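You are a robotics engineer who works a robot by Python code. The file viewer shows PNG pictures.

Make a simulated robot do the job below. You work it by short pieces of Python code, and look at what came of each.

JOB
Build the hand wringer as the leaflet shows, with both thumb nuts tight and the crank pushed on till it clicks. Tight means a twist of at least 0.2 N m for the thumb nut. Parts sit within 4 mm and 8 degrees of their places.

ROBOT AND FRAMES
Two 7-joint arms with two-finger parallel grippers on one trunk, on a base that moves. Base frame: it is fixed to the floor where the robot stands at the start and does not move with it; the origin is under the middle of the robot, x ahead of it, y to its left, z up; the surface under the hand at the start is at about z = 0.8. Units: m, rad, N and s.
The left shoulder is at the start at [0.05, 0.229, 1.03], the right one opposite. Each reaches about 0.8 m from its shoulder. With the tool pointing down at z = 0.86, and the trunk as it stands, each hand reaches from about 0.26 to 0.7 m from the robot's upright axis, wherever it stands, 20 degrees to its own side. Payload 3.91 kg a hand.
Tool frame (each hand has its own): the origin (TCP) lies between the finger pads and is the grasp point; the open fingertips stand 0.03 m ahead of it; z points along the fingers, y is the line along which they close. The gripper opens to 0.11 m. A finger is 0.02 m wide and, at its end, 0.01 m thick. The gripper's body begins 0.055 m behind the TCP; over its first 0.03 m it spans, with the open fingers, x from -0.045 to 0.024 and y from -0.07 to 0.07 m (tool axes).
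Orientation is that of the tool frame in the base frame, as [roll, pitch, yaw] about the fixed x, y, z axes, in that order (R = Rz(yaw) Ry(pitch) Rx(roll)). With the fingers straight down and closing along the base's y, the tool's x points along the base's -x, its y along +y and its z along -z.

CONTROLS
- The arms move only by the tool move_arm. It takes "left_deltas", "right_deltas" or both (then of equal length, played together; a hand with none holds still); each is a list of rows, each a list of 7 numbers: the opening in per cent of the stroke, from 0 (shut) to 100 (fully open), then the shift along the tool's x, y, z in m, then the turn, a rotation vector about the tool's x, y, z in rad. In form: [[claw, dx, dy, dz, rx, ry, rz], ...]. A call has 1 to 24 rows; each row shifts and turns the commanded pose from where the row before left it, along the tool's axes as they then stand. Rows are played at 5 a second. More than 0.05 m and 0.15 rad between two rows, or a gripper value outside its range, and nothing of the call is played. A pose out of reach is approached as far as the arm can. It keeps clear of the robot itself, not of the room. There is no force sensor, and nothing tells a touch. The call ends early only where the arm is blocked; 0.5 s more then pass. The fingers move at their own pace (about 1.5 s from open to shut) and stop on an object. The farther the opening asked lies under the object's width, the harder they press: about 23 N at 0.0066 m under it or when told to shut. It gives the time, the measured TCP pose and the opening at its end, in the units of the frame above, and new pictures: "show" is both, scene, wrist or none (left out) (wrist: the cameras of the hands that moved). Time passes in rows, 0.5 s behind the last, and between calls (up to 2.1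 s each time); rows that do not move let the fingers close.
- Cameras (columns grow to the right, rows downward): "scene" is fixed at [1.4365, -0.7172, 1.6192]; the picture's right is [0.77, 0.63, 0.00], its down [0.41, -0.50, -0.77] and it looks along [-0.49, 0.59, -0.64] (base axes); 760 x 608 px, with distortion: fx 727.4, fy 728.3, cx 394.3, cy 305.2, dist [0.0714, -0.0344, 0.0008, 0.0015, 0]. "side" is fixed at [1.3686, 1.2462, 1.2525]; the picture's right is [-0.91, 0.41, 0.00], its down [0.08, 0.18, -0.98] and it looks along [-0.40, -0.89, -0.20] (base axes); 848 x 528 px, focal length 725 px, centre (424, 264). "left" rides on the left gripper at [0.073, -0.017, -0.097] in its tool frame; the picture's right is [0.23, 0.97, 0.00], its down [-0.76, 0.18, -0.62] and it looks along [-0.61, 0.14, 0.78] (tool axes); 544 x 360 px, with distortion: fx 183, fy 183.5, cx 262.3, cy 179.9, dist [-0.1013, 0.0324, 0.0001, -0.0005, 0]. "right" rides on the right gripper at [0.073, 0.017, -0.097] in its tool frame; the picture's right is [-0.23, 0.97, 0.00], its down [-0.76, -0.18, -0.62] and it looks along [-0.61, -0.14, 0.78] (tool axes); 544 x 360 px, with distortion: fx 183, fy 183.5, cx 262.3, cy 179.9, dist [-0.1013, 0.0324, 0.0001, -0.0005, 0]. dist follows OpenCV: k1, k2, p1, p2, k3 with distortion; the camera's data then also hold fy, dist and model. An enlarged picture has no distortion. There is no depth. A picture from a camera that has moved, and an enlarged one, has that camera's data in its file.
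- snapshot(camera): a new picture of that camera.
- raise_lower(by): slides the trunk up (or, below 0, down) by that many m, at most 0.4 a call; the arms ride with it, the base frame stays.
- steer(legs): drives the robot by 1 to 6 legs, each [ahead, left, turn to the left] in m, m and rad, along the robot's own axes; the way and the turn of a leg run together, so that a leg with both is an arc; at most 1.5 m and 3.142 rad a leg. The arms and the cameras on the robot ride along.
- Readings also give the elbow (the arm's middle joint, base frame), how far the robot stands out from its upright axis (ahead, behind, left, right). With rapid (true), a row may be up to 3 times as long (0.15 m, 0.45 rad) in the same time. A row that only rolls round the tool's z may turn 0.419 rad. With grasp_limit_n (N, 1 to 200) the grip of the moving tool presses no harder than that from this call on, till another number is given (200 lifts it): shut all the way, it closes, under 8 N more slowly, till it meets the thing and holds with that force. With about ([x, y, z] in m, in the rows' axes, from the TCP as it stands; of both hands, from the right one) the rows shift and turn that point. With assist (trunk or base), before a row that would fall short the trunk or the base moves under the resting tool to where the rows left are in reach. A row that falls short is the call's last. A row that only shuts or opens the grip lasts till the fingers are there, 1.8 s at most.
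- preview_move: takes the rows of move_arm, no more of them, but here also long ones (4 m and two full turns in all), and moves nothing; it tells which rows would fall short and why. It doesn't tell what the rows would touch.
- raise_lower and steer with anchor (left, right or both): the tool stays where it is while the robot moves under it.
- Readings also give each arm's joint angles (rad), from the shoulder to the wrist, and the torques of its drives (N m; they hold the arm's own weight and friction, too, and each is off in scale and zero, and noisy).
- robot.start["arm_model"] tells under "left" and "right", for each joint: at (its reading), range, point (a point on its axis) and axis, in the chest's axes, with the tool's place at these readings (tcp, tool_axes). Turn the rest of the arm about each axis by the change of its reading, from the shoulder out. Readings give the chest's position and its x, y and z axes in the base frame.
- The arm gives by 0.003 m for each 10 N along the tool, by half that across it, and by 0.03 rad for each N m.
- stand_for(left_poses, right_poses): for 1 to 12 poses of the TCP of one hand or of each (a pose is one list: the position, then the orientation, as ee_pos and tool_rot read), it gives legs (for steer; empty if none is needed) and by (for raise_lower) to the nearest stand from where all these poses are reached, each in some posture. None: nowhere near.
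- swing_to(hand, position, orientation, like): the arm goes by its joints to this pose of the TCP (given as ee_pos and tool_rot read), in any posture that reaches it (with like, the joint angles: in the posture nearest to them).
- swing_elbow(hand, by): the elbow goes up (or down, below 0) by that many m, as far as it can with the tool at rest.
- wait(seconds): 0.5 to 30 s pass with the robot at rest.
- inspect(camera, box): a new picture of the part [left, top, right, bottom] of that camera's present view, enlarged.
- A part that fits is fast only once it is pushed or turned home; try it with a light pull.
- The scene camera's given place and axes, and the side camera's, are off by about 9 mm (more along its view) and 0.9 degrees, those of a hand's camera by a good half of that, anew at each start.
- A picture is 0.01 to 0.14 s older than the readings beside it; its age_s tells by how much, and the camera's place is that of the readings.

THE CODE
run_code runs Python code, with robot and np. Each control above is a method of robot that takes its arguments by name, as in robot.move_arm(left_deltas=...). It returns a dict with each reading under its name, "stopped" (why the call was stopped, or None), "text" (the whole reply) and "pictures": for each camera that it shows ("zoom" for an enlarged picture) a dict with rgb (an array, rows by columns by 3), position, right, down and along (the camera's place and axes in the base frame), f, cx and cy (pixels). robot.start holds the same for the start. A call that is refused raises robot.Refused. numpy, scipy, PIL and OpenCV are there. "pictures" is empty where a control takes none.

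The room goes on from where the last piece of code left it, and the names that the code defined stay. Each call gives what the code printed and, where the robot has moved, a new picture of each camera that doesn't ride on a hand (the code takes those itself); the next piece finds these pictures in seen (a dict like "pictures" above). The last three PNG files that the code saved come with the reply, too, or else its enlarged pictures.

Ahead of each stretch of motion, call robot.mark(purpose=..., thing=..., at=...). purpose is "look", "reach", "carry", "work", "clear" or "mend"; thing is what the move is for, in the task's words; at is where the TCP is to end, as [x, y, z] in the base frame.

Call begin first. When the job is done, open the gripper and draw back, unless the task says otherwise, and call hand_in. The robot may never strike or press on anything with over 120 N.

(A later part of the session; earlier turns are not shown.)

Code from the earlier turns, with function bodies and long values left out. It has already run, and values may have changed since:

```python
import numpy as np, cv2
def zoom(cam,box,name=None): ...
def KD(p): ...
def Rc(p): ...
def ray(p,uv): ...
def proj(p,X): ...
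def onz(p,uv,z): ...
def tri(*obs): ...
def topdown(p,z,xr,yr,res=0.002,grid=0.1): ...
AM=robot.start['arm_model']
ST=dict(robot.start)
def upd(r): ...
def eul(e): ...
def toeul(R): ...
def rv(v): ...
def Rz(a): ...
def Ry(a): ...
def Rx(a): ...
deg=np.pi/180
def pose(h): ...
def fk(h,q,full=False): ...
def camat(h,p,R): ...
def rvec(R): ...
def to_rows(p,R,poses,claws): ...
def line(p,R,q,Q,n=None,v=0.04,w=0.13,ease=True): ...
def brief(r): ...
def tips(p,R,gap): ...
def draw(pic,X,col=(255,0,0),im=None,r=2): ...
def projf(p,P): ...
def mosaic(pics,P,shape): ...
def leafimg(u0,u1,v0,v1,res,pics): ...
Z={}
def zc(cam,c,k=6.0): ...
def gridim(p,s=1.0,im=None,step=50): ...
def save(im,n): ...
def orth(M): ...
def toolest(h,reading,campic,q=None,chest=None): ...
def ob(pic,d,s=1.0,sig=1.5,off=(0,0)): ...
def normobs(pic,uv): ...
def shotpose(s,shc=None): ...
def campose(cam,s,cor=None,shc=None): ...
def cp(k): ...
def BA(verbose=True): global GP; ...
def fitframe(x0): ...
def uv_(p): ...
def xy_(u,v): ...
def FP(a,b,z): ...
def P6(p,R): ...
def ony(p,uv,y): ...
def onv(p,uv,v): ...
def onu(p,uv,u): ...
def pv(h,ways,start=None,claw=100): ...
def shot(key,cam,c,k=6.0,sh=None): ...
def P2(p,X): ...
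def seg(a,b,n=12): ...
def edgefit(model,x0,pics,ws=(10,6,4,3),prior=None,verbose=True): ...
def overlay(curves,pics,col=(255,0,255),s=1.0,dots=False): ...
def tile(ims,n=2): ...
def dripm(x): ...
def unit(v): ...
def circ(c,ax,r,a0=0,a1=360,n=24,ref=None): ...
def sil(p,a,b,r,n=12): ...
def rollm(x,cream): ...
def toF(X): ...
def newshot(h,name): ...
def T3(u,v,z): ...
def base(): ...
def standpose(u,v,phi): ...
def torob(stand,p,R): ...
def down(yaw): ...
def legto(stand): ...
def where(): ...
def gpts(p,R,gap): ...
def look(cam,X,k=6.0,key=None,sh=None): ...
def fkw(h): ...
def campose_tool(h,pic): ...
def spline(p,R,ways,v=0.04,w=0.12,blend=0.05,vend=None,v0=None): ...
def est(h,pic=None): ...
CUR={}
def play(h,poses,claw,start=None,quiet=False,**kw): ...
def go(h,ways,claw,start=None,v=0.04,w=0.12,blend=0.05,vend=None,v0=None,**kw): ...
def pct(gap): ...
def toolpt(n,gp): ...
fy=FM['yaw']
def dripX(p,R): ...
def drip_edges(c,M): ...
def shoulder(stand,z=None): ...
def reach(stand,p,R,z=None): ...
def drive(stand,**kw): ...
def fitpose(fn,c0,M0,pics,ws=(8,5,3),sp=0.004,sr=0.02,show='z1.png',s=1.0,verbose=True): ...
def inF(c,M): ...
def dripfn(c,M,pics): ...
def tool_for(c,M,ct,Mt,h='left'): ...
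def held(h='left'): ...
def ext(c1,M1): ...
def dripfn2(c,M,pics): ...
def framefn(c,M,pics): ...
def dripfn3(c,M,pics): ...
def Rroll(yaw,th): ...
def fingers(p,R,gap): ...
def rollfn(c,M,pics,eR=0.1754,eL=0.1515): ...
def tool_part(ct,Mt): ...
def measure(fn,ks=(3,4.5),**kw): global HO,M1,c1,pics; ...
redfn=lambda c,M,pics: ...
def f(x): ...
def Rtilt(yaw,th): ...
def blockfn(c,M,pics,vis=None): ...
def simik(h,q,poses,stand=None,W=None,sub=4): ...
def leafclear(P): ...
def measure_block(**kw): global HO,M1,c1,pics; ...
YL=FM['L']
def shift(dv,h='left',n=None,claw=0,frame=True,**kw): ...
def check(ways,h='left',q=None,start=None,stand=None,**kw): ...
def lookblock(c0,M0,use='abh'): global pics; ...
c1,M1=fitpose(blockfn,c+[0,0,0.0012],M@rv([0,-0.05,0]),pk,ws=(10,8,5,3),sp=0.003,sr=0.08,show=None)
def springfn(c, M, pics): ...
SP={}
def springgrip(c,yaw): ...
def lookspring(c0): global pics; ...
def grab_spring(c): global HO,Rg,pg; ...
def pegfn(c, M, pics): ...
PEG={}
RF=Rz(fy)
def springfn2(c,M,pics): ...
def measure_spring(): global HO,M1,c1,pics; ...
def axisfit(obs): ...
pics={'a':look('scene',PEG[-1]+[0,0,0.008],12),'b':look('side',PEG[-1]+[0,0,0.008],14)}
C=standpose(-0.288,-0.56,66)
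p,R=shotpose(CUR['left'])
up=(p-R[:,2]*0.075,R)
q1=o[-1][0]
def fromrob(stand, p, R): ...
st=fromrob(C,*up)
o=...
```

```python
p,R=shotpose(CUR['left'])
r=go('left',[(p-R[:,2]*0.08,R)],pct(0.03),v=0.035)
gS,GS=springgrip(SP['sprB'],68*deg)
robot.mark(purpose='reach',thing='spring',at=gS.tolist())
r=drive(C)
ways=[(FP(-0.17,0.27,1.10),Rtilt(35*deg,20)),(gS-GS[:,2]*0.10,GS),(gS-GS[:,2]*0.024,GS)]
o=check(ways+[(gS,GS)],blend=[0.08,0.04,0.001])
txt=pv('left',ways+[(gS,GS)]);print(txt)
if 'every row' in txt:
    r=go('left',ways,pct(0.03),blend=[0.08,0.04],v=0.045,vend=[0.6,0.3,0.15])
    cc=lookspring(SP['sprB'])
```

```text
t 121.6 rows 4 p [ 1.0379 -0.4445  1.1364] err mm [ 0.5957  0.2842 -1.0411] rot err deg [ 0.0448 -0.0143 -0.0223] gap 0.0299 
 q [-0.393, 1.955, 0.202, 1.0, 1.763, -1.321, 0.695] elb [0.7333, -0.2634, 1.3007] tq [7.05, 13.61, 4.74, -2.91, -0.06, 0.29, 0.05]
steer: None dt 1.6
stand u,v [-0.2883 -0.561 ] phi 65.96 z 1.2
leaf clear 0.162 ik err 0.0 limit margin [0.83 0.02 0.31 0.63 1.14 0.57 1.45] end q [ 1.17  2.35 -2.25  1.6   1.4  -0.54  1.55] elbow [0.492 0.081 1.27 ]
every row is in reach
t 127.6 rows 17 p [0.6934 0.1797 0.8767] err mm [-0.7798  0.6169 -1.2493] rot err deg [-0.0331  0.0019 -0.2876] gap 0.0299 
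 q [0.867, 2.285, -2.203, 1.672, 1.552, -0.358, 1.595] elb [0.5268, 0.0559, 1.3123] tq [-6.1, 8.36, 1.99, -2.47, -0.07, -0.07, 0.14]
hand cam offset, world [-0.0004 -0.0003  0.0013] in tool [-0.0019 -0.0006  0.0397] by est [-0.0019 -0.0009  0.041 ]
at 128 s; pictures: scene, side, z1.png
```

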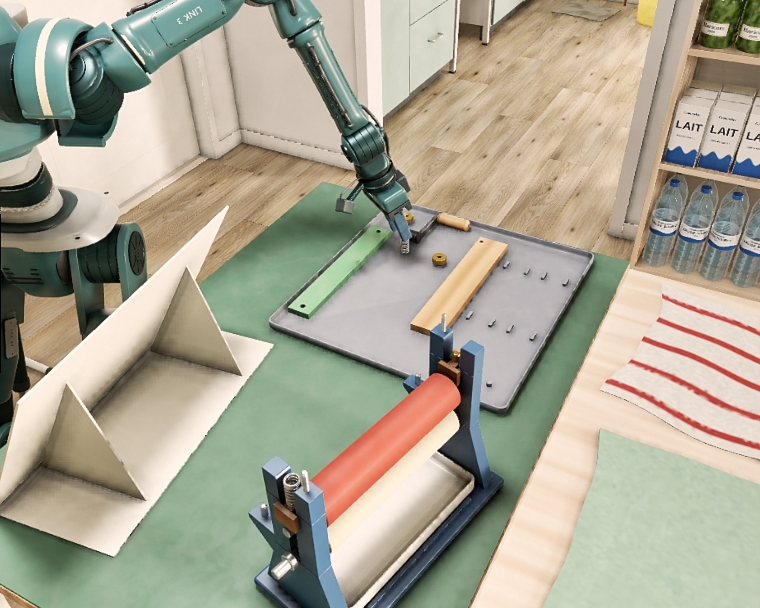

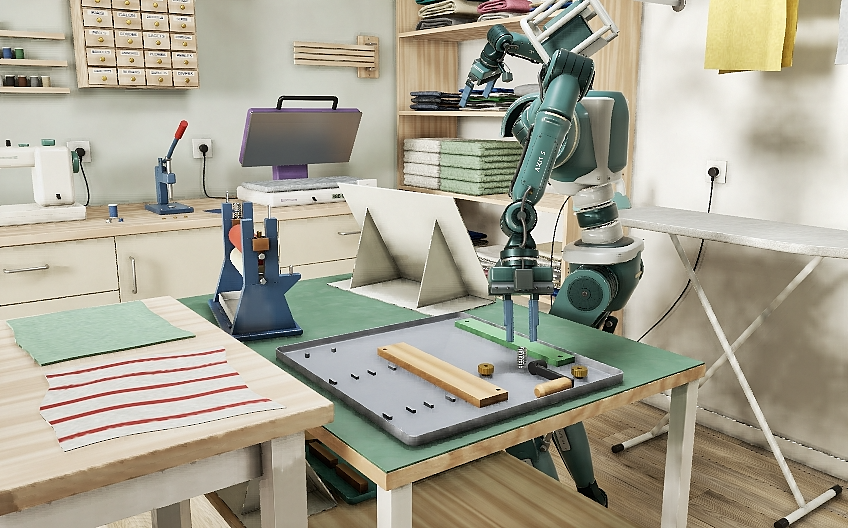

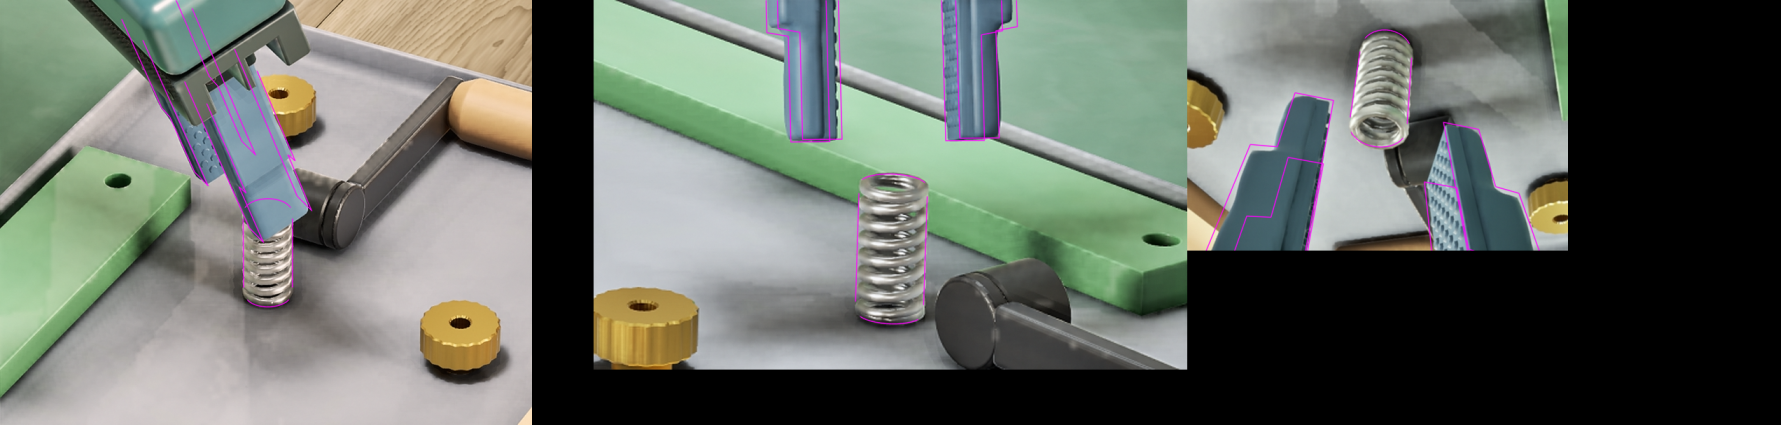

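```python
r=play('left',[(gS-GS[:,2]*d,GS) for d in(0.014,0.005,0.0,0.0)],[pct(0.027)]*3+[0])
pg,Rg=shotpose(CUR['left']);HO=(Rg.T@(SP['sprB']-pg),Rg.T@Rz(np.arctan2(Rg[1,2],Rg[0,2])));print(HO[0]);HO[0][1]=0
if 0.015<ST['left_finger_gap']<0.019:
    tp,tR=tool_part(FP(0,YL+0.0004,1.082),RF)
    robot.mark(purpose='carry',thing='spring',at=tool_part(FP(0,YL,1.049),RF)[0].tolist())
    ways=[(pg+[0,0,0.09],Rg),(tp+[-0.08,0.1,0.03],Rtilt(8*deg,20)),(tp+[0,0,0.032],tR),(tp,tR)]
    o=check(ways+[tool_part(FP(0,YL,1.049),RF)],blend=[0.04,0.06,0.012,0.001])
    txt=pv('left',ways+[tool_part(FP(0,YL,1.049),RF)],claw=0);print(txt)
    if 'every row' in txt:
        r=go('left',ways,0,blend=[0.04,0.06,0.012],v=0.045,v0=[0.25,0.6],vend=[0.5,0.3,0.2,0.1])
        measure_spring()
```

```text
t 129.1 rows 4 p [0.6981 0.1849 0.8564] err mm [ 0.8326 -1.7514  0.9925] rot err deg [-0.1255 -0.0205  0.165 ] gap 0.017 
 q [0.922, 2.224, -2.271, 1.602, 1.566, -0.333, 1.599] elb [0.5389, 0.0599, 1.2967] tq [-5.84, 7.56, 1.75, -2.32, -0.05, -0.03, 0.08]
[-0.0026  0.0014  0.0197]
leaf clear 0.142 ik err 0.0 limit margin [0.37 0.11 0.32 0.58 0.79 0.69 1.43] end q [-0.79  1.94  0.28  0.69  2.07 -1.11  0.23] elbow [ 0.71  -0.122  1.27 ]
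every row is in reach
t 133.7 rows 19 p [ 1.0721 -0.1738  1.0987] err mm [ 2.2719  0.1816 -0.9477] rot err deg [0.4338 0.0775 0.1496] gap 0.017 
 q [-0.78, 1.974, 0.33, 0.621, 2.058, -1.194, 0.199] elb [0.7091, -0.1306, 1.2774] tq [8.46, 10.47, 2.62, -3.49, -0.13, 0.39, 0.11]
fit [ 0.     -0.0002  0.0005 -0.0011  0.0014  0.    ] 
 mad 1.41 n 146 sd [0.1174 0.1337 0.0744 4.2878 4.2157 1.    ]
in frame mm [   2.3  135.8 1081.5] rot deg [0.37 0.17 0.15]
bottom [   2.1513  136.0054 1046.5194]
in tool [-0.0028 -0.0002  0.0192]
at 134 s; pictures: scene, side, z1.png
```

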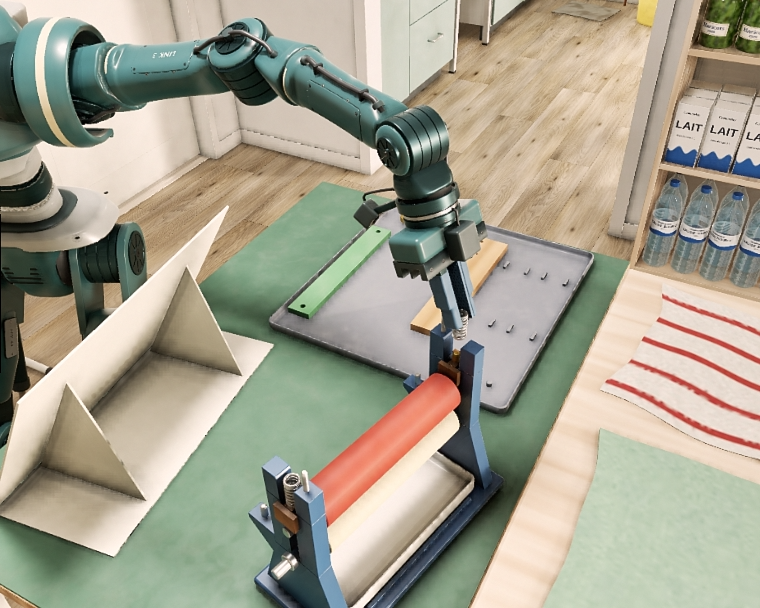

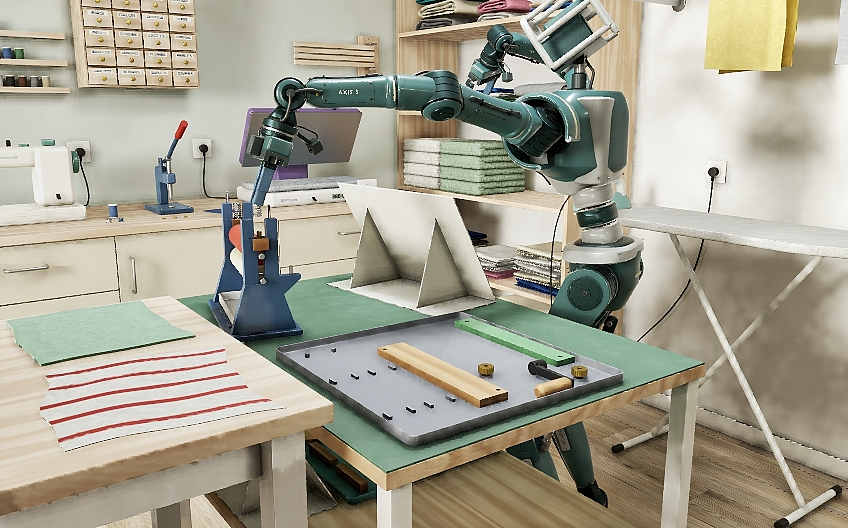

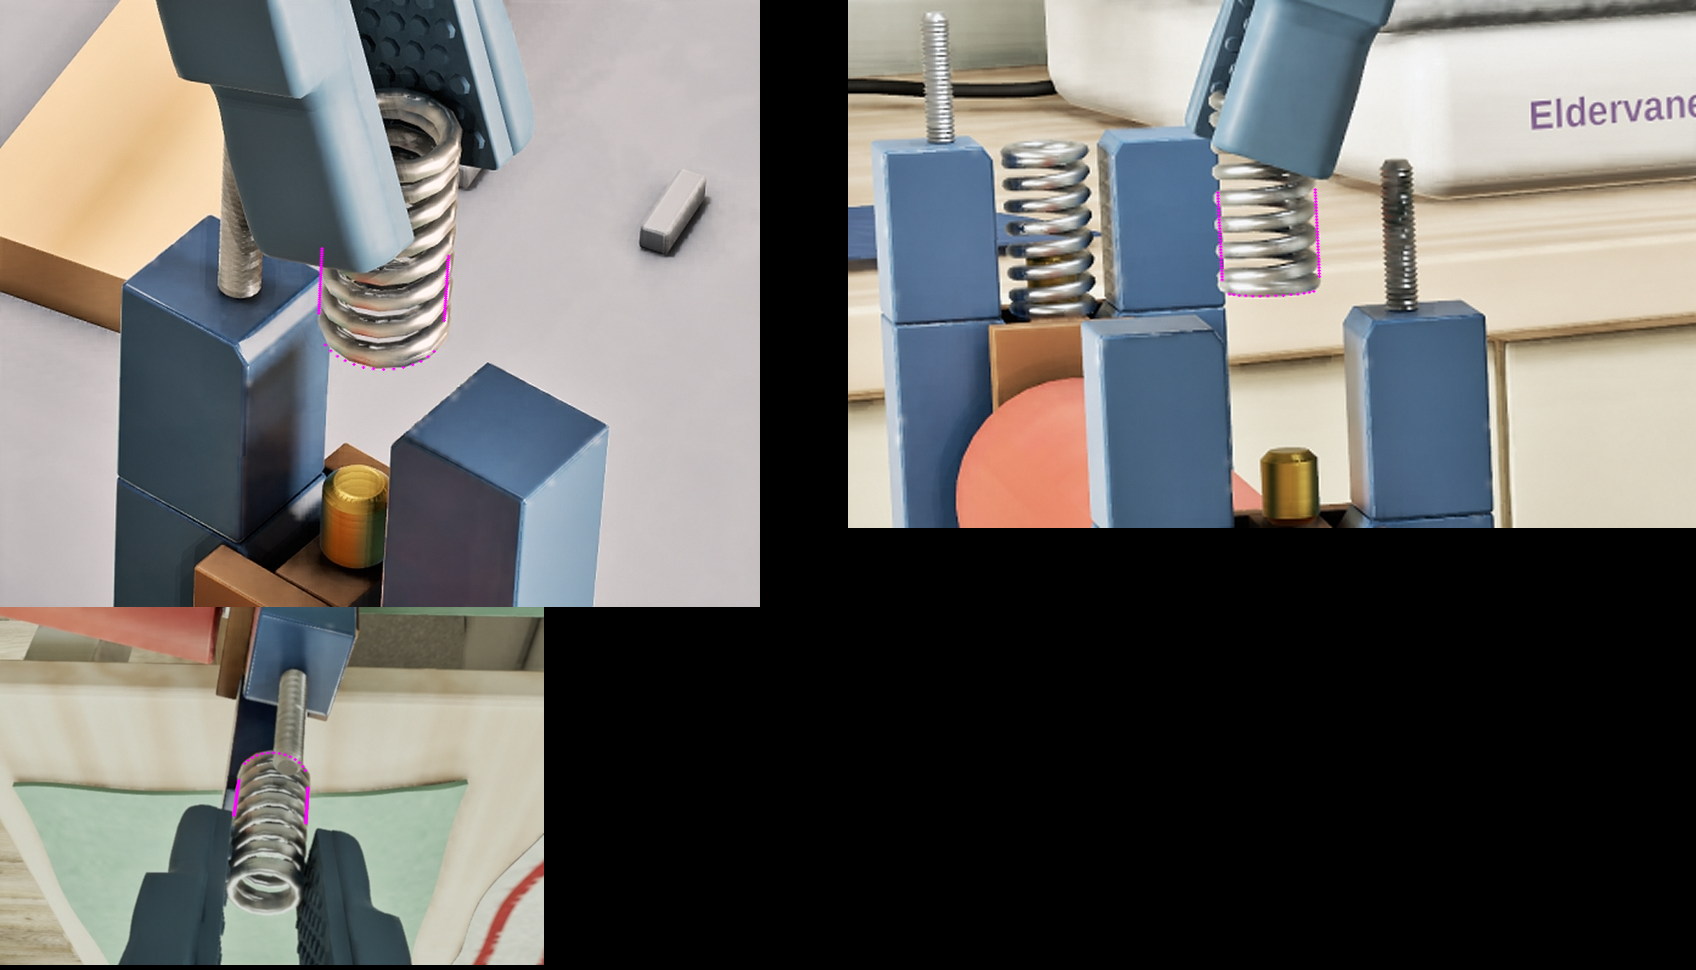

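```python
PEG[1]=tri((pics['a'],(359,483)),(pics['b'],(442,452)))[0];print(toF(PEG[1])*1e3)
d=toF(PEG[1])-toF(c1-M1[:,2]*0.035)-[0.0002,0.0003,0];print(d)
r=shift([[d[0]*0.7,d[1]*0.7,-0.007],[d[0],d[1],-0.015],[d[0],d[1],-0.022],[d[0],d[1],-0.0255]])
c,M=held();inF(c,M)
pics={'a':look('scene',PEG[1]+[0,0,0.012],12),'b':look('side',PEG[1]+[0,0,0.012],14)}
ov=overlay([(None,circ(PEG[1]+[0,0,dz],[0,0,1],0.0088,n=40)) for dz in(0.0042,0.0362)],pics)
save(tile(ov.values()),'z1.png')
```

```text
[   0.174   135.8053 1017.5256]
[-0.0022 -0.0005 -0.029 ]
t 134.9 rows 4 p [ 1.068  -0.1747  1.0729] err mm [-1.8755 -0.4601 -0.2548] rot err deg [0.0464 0.0601 0.0181] gap 0.017 
 q [-0.77, 1.937, 0.311, 0.7, 2.026, -1.138, 0.243] elb [0.7101, -0.1162, 1.2702] tq [8.44, 11.23, 3.24, -3.25, -0.02, 0.26, 0.06]
in frame mm [  -1.8  134.8 1055.8] rot deg [0.41 0.23 0.17]
at 135 s; pictures: scene, side, z1.png
```

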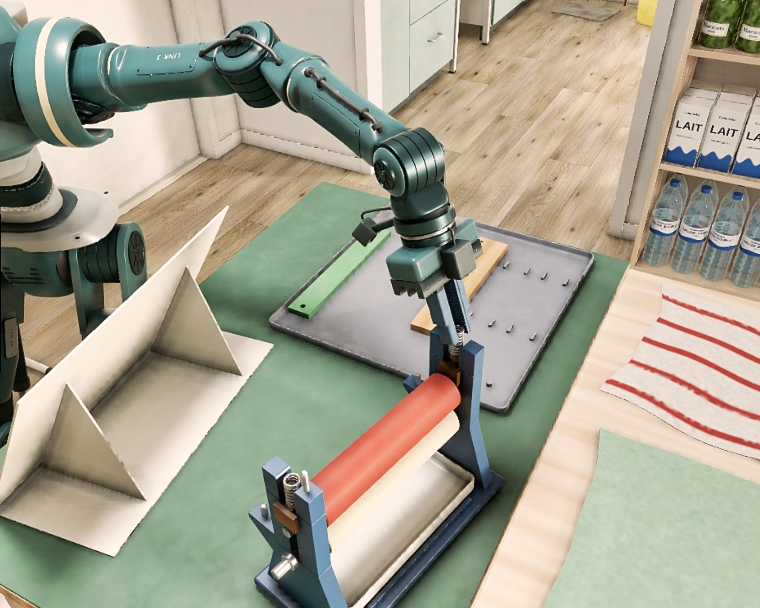

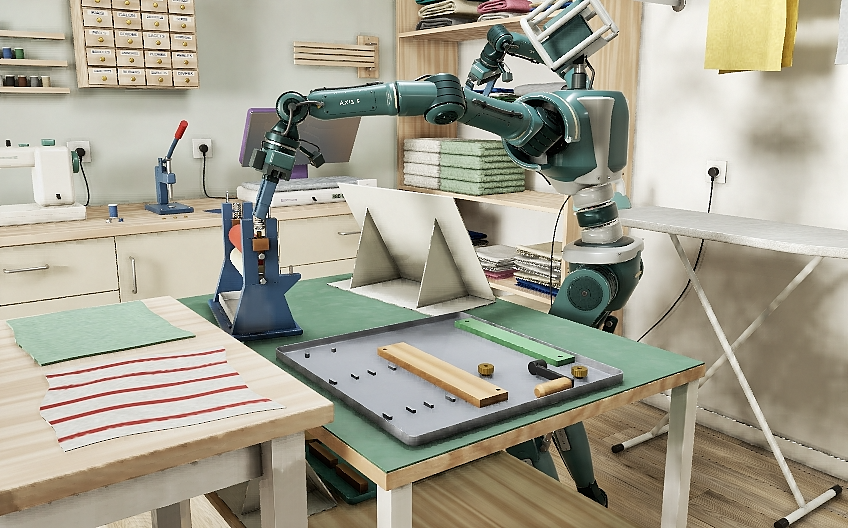

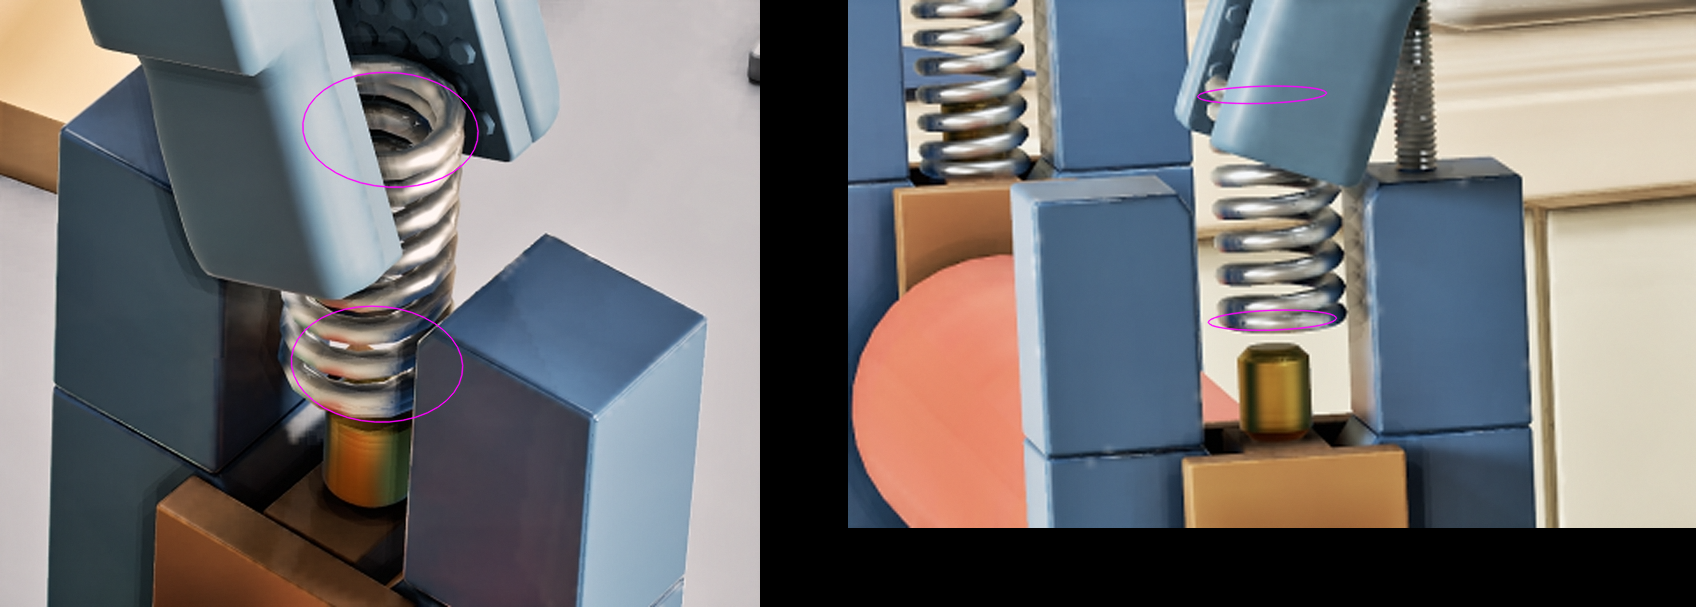

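```python
import inspect as _i
robot.mark(purpose='carry',thing='spring',at=[1.069,-0.1747,1.063])
r=shift([[0.0008,0,-0.003],[0.0008,0,-0.006],[0.0008,0,-0.0095]])
a=look('scene',PEG[1]+[0,0,0.012],12);b=look('side',PEG[1]+[0,0,0.012],14)
save(tile([a['rgb'],b['rgb']]) if isinstance(a,dict) and 'rgb' in a else tile([Z['tmp_scene']['rgb'],Z['tmp_side']['rgb']]),'z1.png')
```

```text
t 135.7 rows 3 p [ 1.069  -0.174   1.0635] err mm [0.2011 0.7419 0.1238] rot err deg [ 0.0197 -0.1404  0.0205] gap 0.017 
 q [-0.801, 1.932, 0.319, 0.698, 2.037, -1.117, 0.241] elb [0.7116, -0.1206, 1.2676] tq [8.21, 10.2, 3.51, -3.64, -0.02, 0.34, 0.03]
at 136 s; pictures: scene, side, z1.png
```

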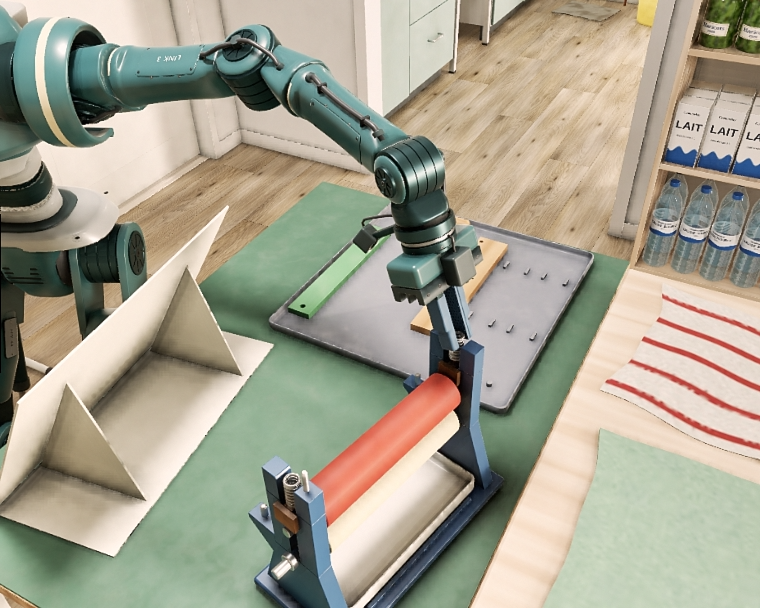

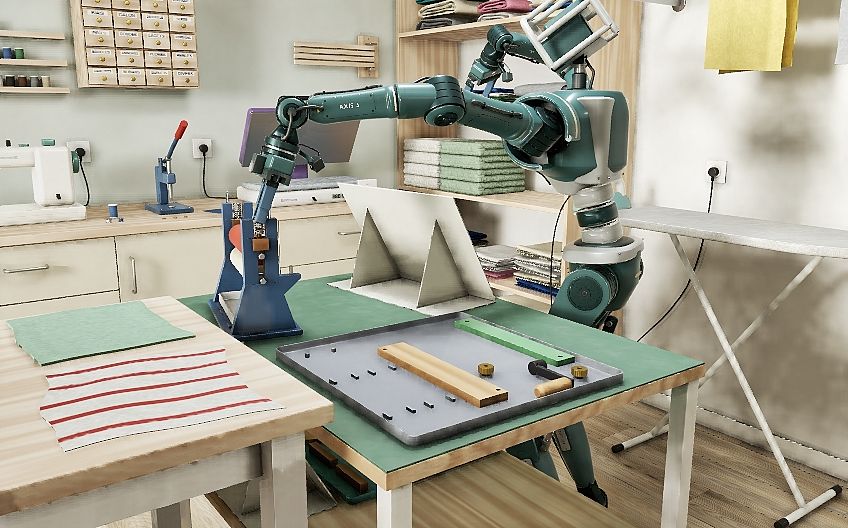

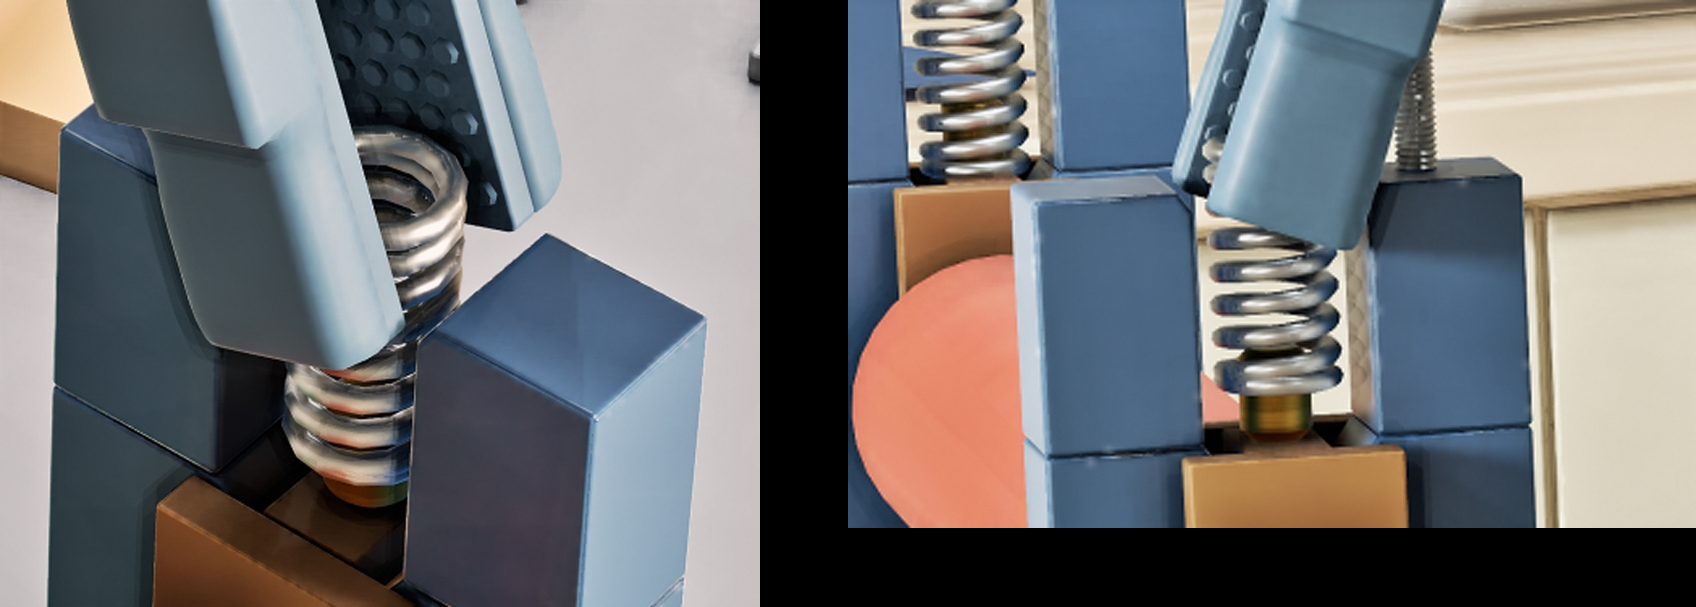

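```python
p,R=shotpose(CUR['left'])
robot.mark(purpose='clear',thing='spring',at=list(map(float,p.round(3))))
r=shift([[0,0,0]],claw=pct(0.03))
a=look('scene',PEG[1]+[0,0,0.012],10);b=look('side',PEG[1]+[0,0,0.012],12)
save(tile([Z['tmp_scene']['rgb'],Z['tmp_side']['rgb']]),'z1.png')
print(ST['chest'] if 'chest' in ST else [k for k in ST])
```

```text
t 136.3 rows 1 p [ 1.0691 -0.1741  1.0638] err mm [ 0.0684 -0.0534  0.28  ] rot err deg [-0.1049 -0.024   0.0054] gap 0.0296 
 q [-0.801, 1.932, 0.321, 0.696, 2.039, -1.117, 0.241] elb [0.7116, -0.1206, 1.2676] tq [8.4, 10.49, 3.19, -2.93, -0.06, 0.24, 0.06]
['stopped', 'text', 'clock', 'left_ee_pos', 'left_tool_rot', 'left_finger_gap', 'left_joint angles', 'left_joint torques', 'left_elbow', 'right_ee_pos', 'right_tool_rot', 'right_finger_gap', 'right_joint angles', 'right_joint torques', 'right_elbow', 'trunk travel left (down, up)', 'robot x, y, heading', 'stands out', 'chest position', 'chest axes', 'pictures', 'arm_model', "right joints allow a turn about the tool's z of", "left joints allow a turn about the tool's z of", 'stopped in leg 1']
at 136 s; pictures: scene, side, z1.png
```

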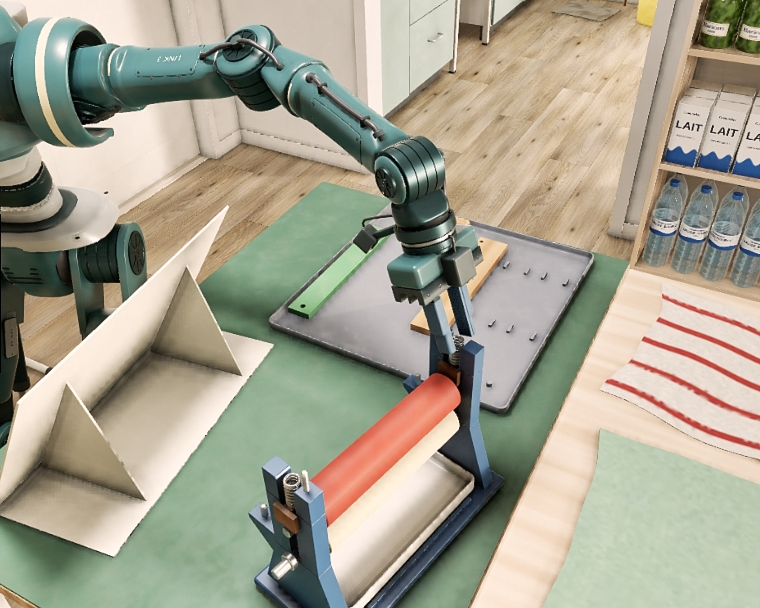

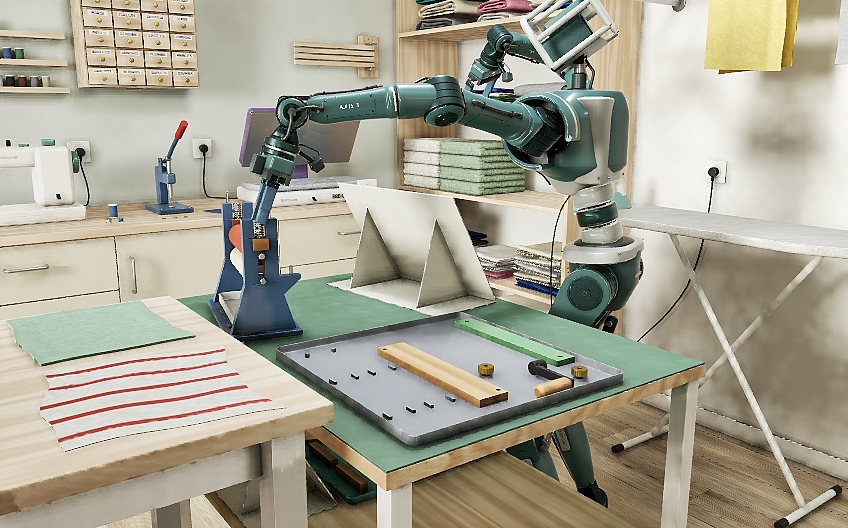

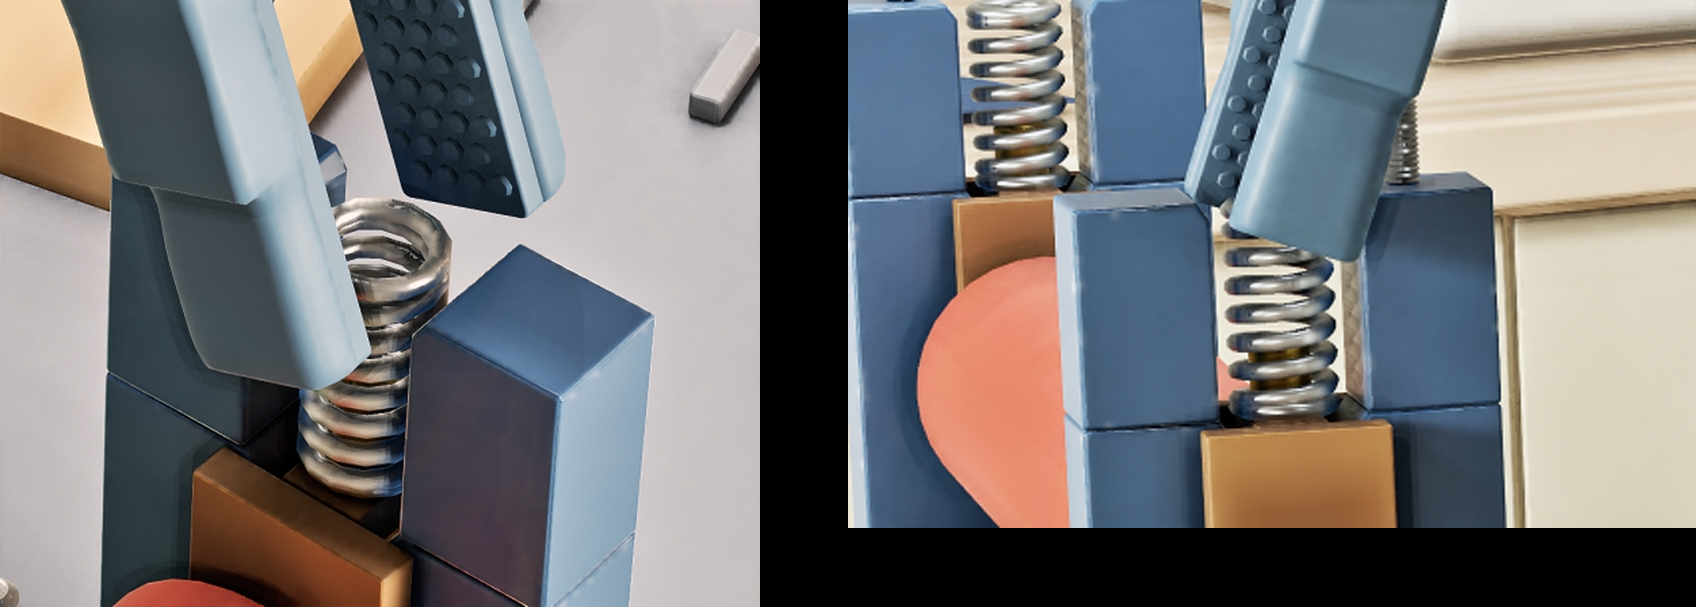

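```python
print(np.array(AM['left']['range']))
def Rbar(yaw,th=45): return Rz(yaw)@Rx(th*deg)@down(-np.pi/2)
by=0.187;bc=np.array([0.8541,0.1709,0.8103]);bl=np.array([-np.sin(by),np.cos(by),0])
Rg=Rbar(by);pg=np.r_[(bc-0.0141*bl)[:2],0.8335]
print(Rg,pg,reach(base(),pg,Rg))
p,R=shotpose(CUR['left'])
w1=(p-0.085*R[:,2],R)
ways=[w1,(pg+[0.0,-0.02,0.13],Rg),(pg+[0,0,0.02],Rg)]
o=check(ways,blend=0.05)
print(pv('left',ways+[(pg,Rg)]))
# placing
Rp=Rbar(fy);pp=FP(0,-0.0141,1.0416+0.0302)
for v in (-0.80,-0.85,-0.9,-0.95):
  for phi in (66,72,78):
    s=standpose(-0.288,v,phi);print(v,phi,reach(s,pp,Rp),reach(s,pp+[0,0,0.035],Rp),uv_(shoulder(s,None)) if True else '')
print(ST['chest position'],ST['trunk travel left (down, up)'],ST['stands out'])
```

```text
[[-1.1519  2.9671]
 [-0.4014  2.5656]
 [-2.5656  2.5656]
 [ 0.0349  2.5133]
 [-2.8623  2.8623]
 [-2.0071  2.0071]
 [-3.002   3.002 ]]
[[-0.1315  0.9826 -0.1315]
 [ 0.6948  0.1859  0.6948]
 [ 0.7071  0.     -0.7071]] [0.8567 0.157  0.8335] 0.568
leaf clear 0.126 ik err 0.0 limit margin [0.42 0.64 1.11 0.69 0.86 0.43 2.07] end q [ 0.23  1.62 -1.46  0.95  1.62 -1.01 -0.93] elbow [ 0.673 -0.032  1.197]
every row is in reach
-0.8 66 0.602 0.603 [-0.0585 -0.7525]
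-0.8 72 0.593 0.595 [-0.0548 -0.7768]
-0.8 78 0.588 0.589 [-0.0536 -0.8013]
-0.85 66 0.592 0.594 [-0.0585 -0.8025]
-0.85 72 0.586 0.587 [-0.0548 -0.8268]
-0.85 78 0.583 0.584 [-0.0536 -0.8513]
-0.9 66 0.587 0.589 [-0.0585 -0.8525]
-0.9 72 0.583 0.584 [-0.0548 -0.8768]
-0.9 78 0.582 0.583 [-0.0536 -0.9013]
-0.95 66 0.587 0.588 [-0.0585 -0.9025]
-0.95 72 0.584 0.585 [-0.0548 -0.9268]
-0.95 78 0.585 0.586 [-0.0536 -0.9513]
[0.2057, -0.3061, 1.1998] [-0.419, 0.084] [0.455, 0.295, 0.813, 0.492]
at 136 s; pictures: scene, side
```

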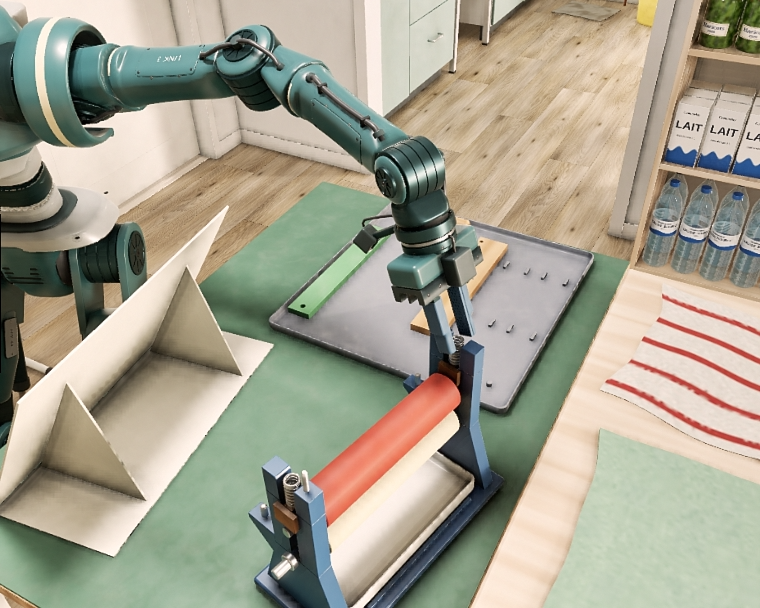

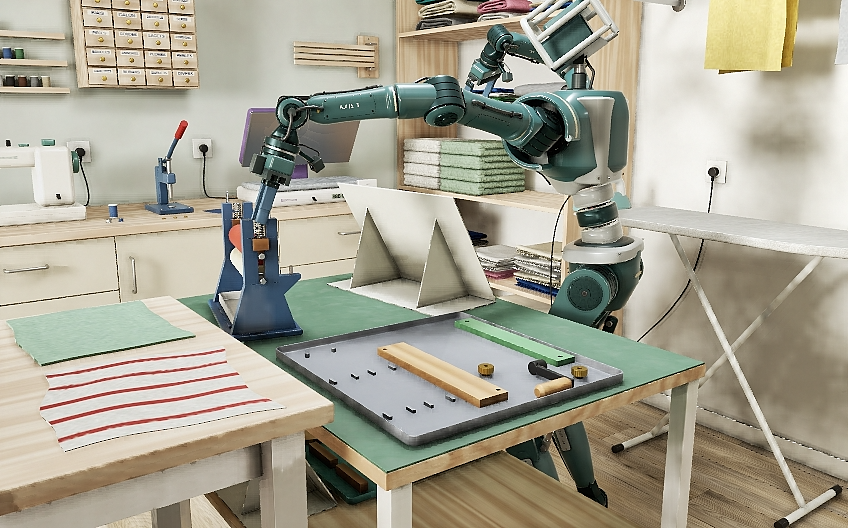

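```python
robot.mark(purpose='reach',thing='top bar',at=list(map(float,pg.round(3))))
p,R=shotpose(CUR['left'])
ways=[(p-0.095*R[:,2],R),(pg+[0.0,-0.02,0.13],Rg),(pg+[0,0,0.024],Rg)]
ps=spline(p,R,ways,v=0.04,w=0.12,blend=[0.03,0.05],v0=[0.4,0.7],vend=[0.7,0.4])
cl=[pct(0.03) if i<3 else pct(0.082) for i in range(len(ps))]
r=play('left',ps,cl)
a=look('scene',bc,3);b=look('side',bc,4)
save(tile([Z['tmp_scene']['rgb'],Z['tmp_side']['rgb']]),'z1.png')
save(Z[CUR['left']+'_full']['rgb'],'z2.png')
```

```text
t 141.0 rows 21 p [0.858  0.1567 0.858 ] err mm [ 1.2742 -0.2968  0.4532] rot err deg [-0.0039  0.1609 -0.0984] gap 0.0818 
 q [0.237, 1.632, -1.454, 0.956, 1.625, -1.012, -0.939] elb [0.6769, -0.0328, 1.2025] tq [1.31, 15.57, 1.16, -3.83, -0.55, -0.54, 0.08]
at 141 s; pictures: scene, side, z1.png, z2.png
```

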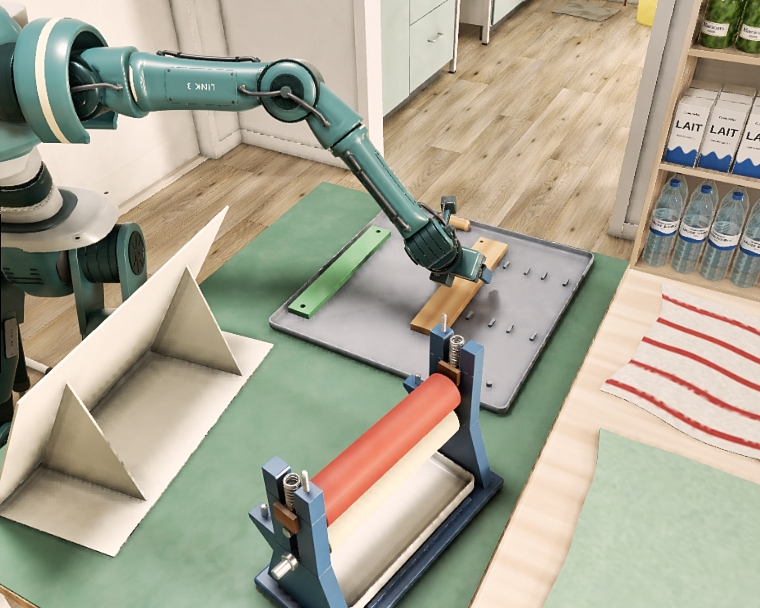

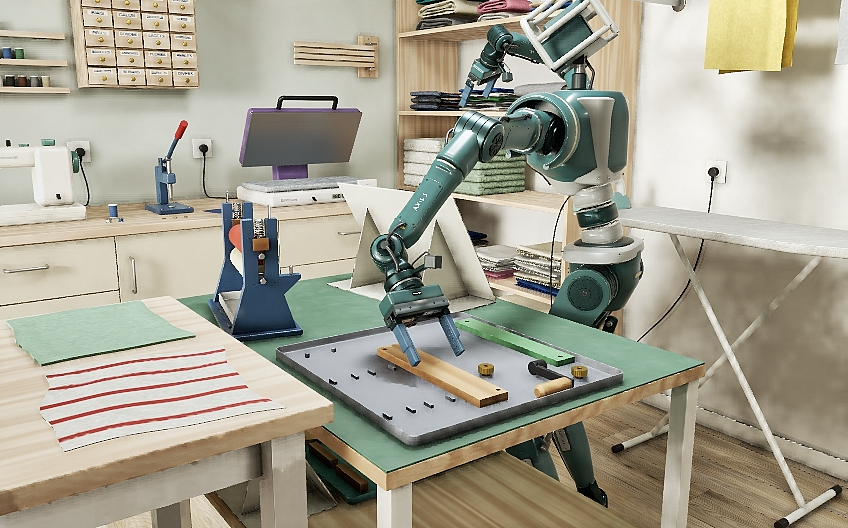

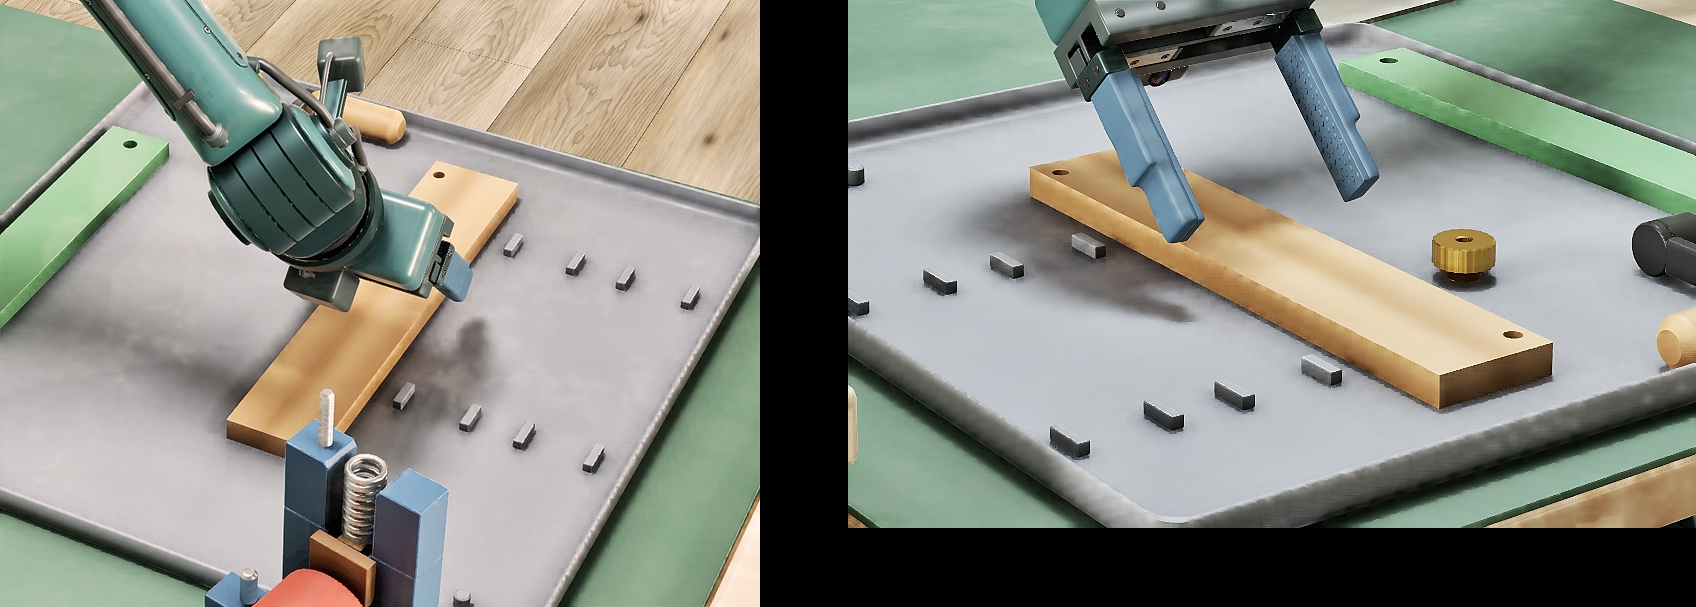

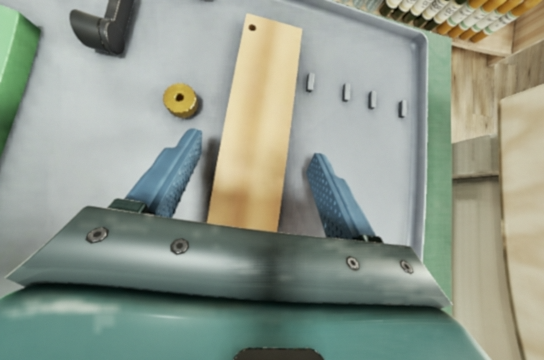

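```python
def boxedges(c,M,h,pics,n=(6,24,4),shrink=0.9):
    o=[]
    for k,P in pics.items():
        e=M.T@(np.array(P['position'])-c)
        for ax in range(3):
            a1,a2=[i for i in range(3) if i!=ax]
            for s1 in(1,-1):
                for s2 in(1,-1):
                    if s1*e[a1]>h[a1] or s2*e[a2]>h[a2]:
                        A=np.zeros(3);A[a1]=s1*h[a1];A[a2]=s2*h[a2];B=A.copy();A[ax]=-h[ax]*shrink;B[ax]=h[ax]*shrink
                        o.append((k,seg(c+M@A,c+M@B,n[ax])))
    return o
pics={'a':look('scene',bc,3.5),'b':look('side',bc,4.5)}
def m(x):
    c=bc+x[:3];M=Rz(by+x[3]);h=np.array([0.029,0.15,0.007])+x[4:7]
    o=boxedges(c,M,h,pics)
    for k in pics:
        for s in(1,-1): o.append((k,circ(c+M@[-s*(0.021+x[7]),s*(0.1352+x[8]),h[2]],[0,0,1],0.004+x[9],n=12)))
    return o
x=edgefit(m,np.zeros(10),pics,ws=(6,4,3),prior=lambda x:x/np.array([.003,.003,.003,.02,.002,.002,.002,.002,.002,.002]))
p,R=shotpose(CUR['left'])
bx=[(None,np.array([[-0.045,-0.02,-0.055],[-0.045,0.02,-0.055],[-0.045,0.02,-0.085],[-0.045,-0.02,-0.085],[-0.045,-0.02,-0.055]])@R.T+p)]
ov=overlay(m(x),pics,dots=True)
ov2=overlay(bx+fingers(p,R,0.082),pics)
save(tile(ov.values()),'z1.png');save(tile(ov2.values()),'z2.png')
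print((x*1e3).round(2))
```

```text
fit [ 0.0002 -0.0004  0.0002  0.0006 -0.      0.0002 -0.     -0.      0.0001 -0.0002] 
 mad 0.25 n 241 sd [0.0812 0.1303 0.0723 0.6211 0.0707 0.1414 0.0542 0.2139 0.2239 0.141 ]
[ 0.21 -0.39  0.17  0.57 -0.04  0.17 -0.01 -0.02  0.06 -0.15]
at 141 s; pictures: z1.png, z2.png
```

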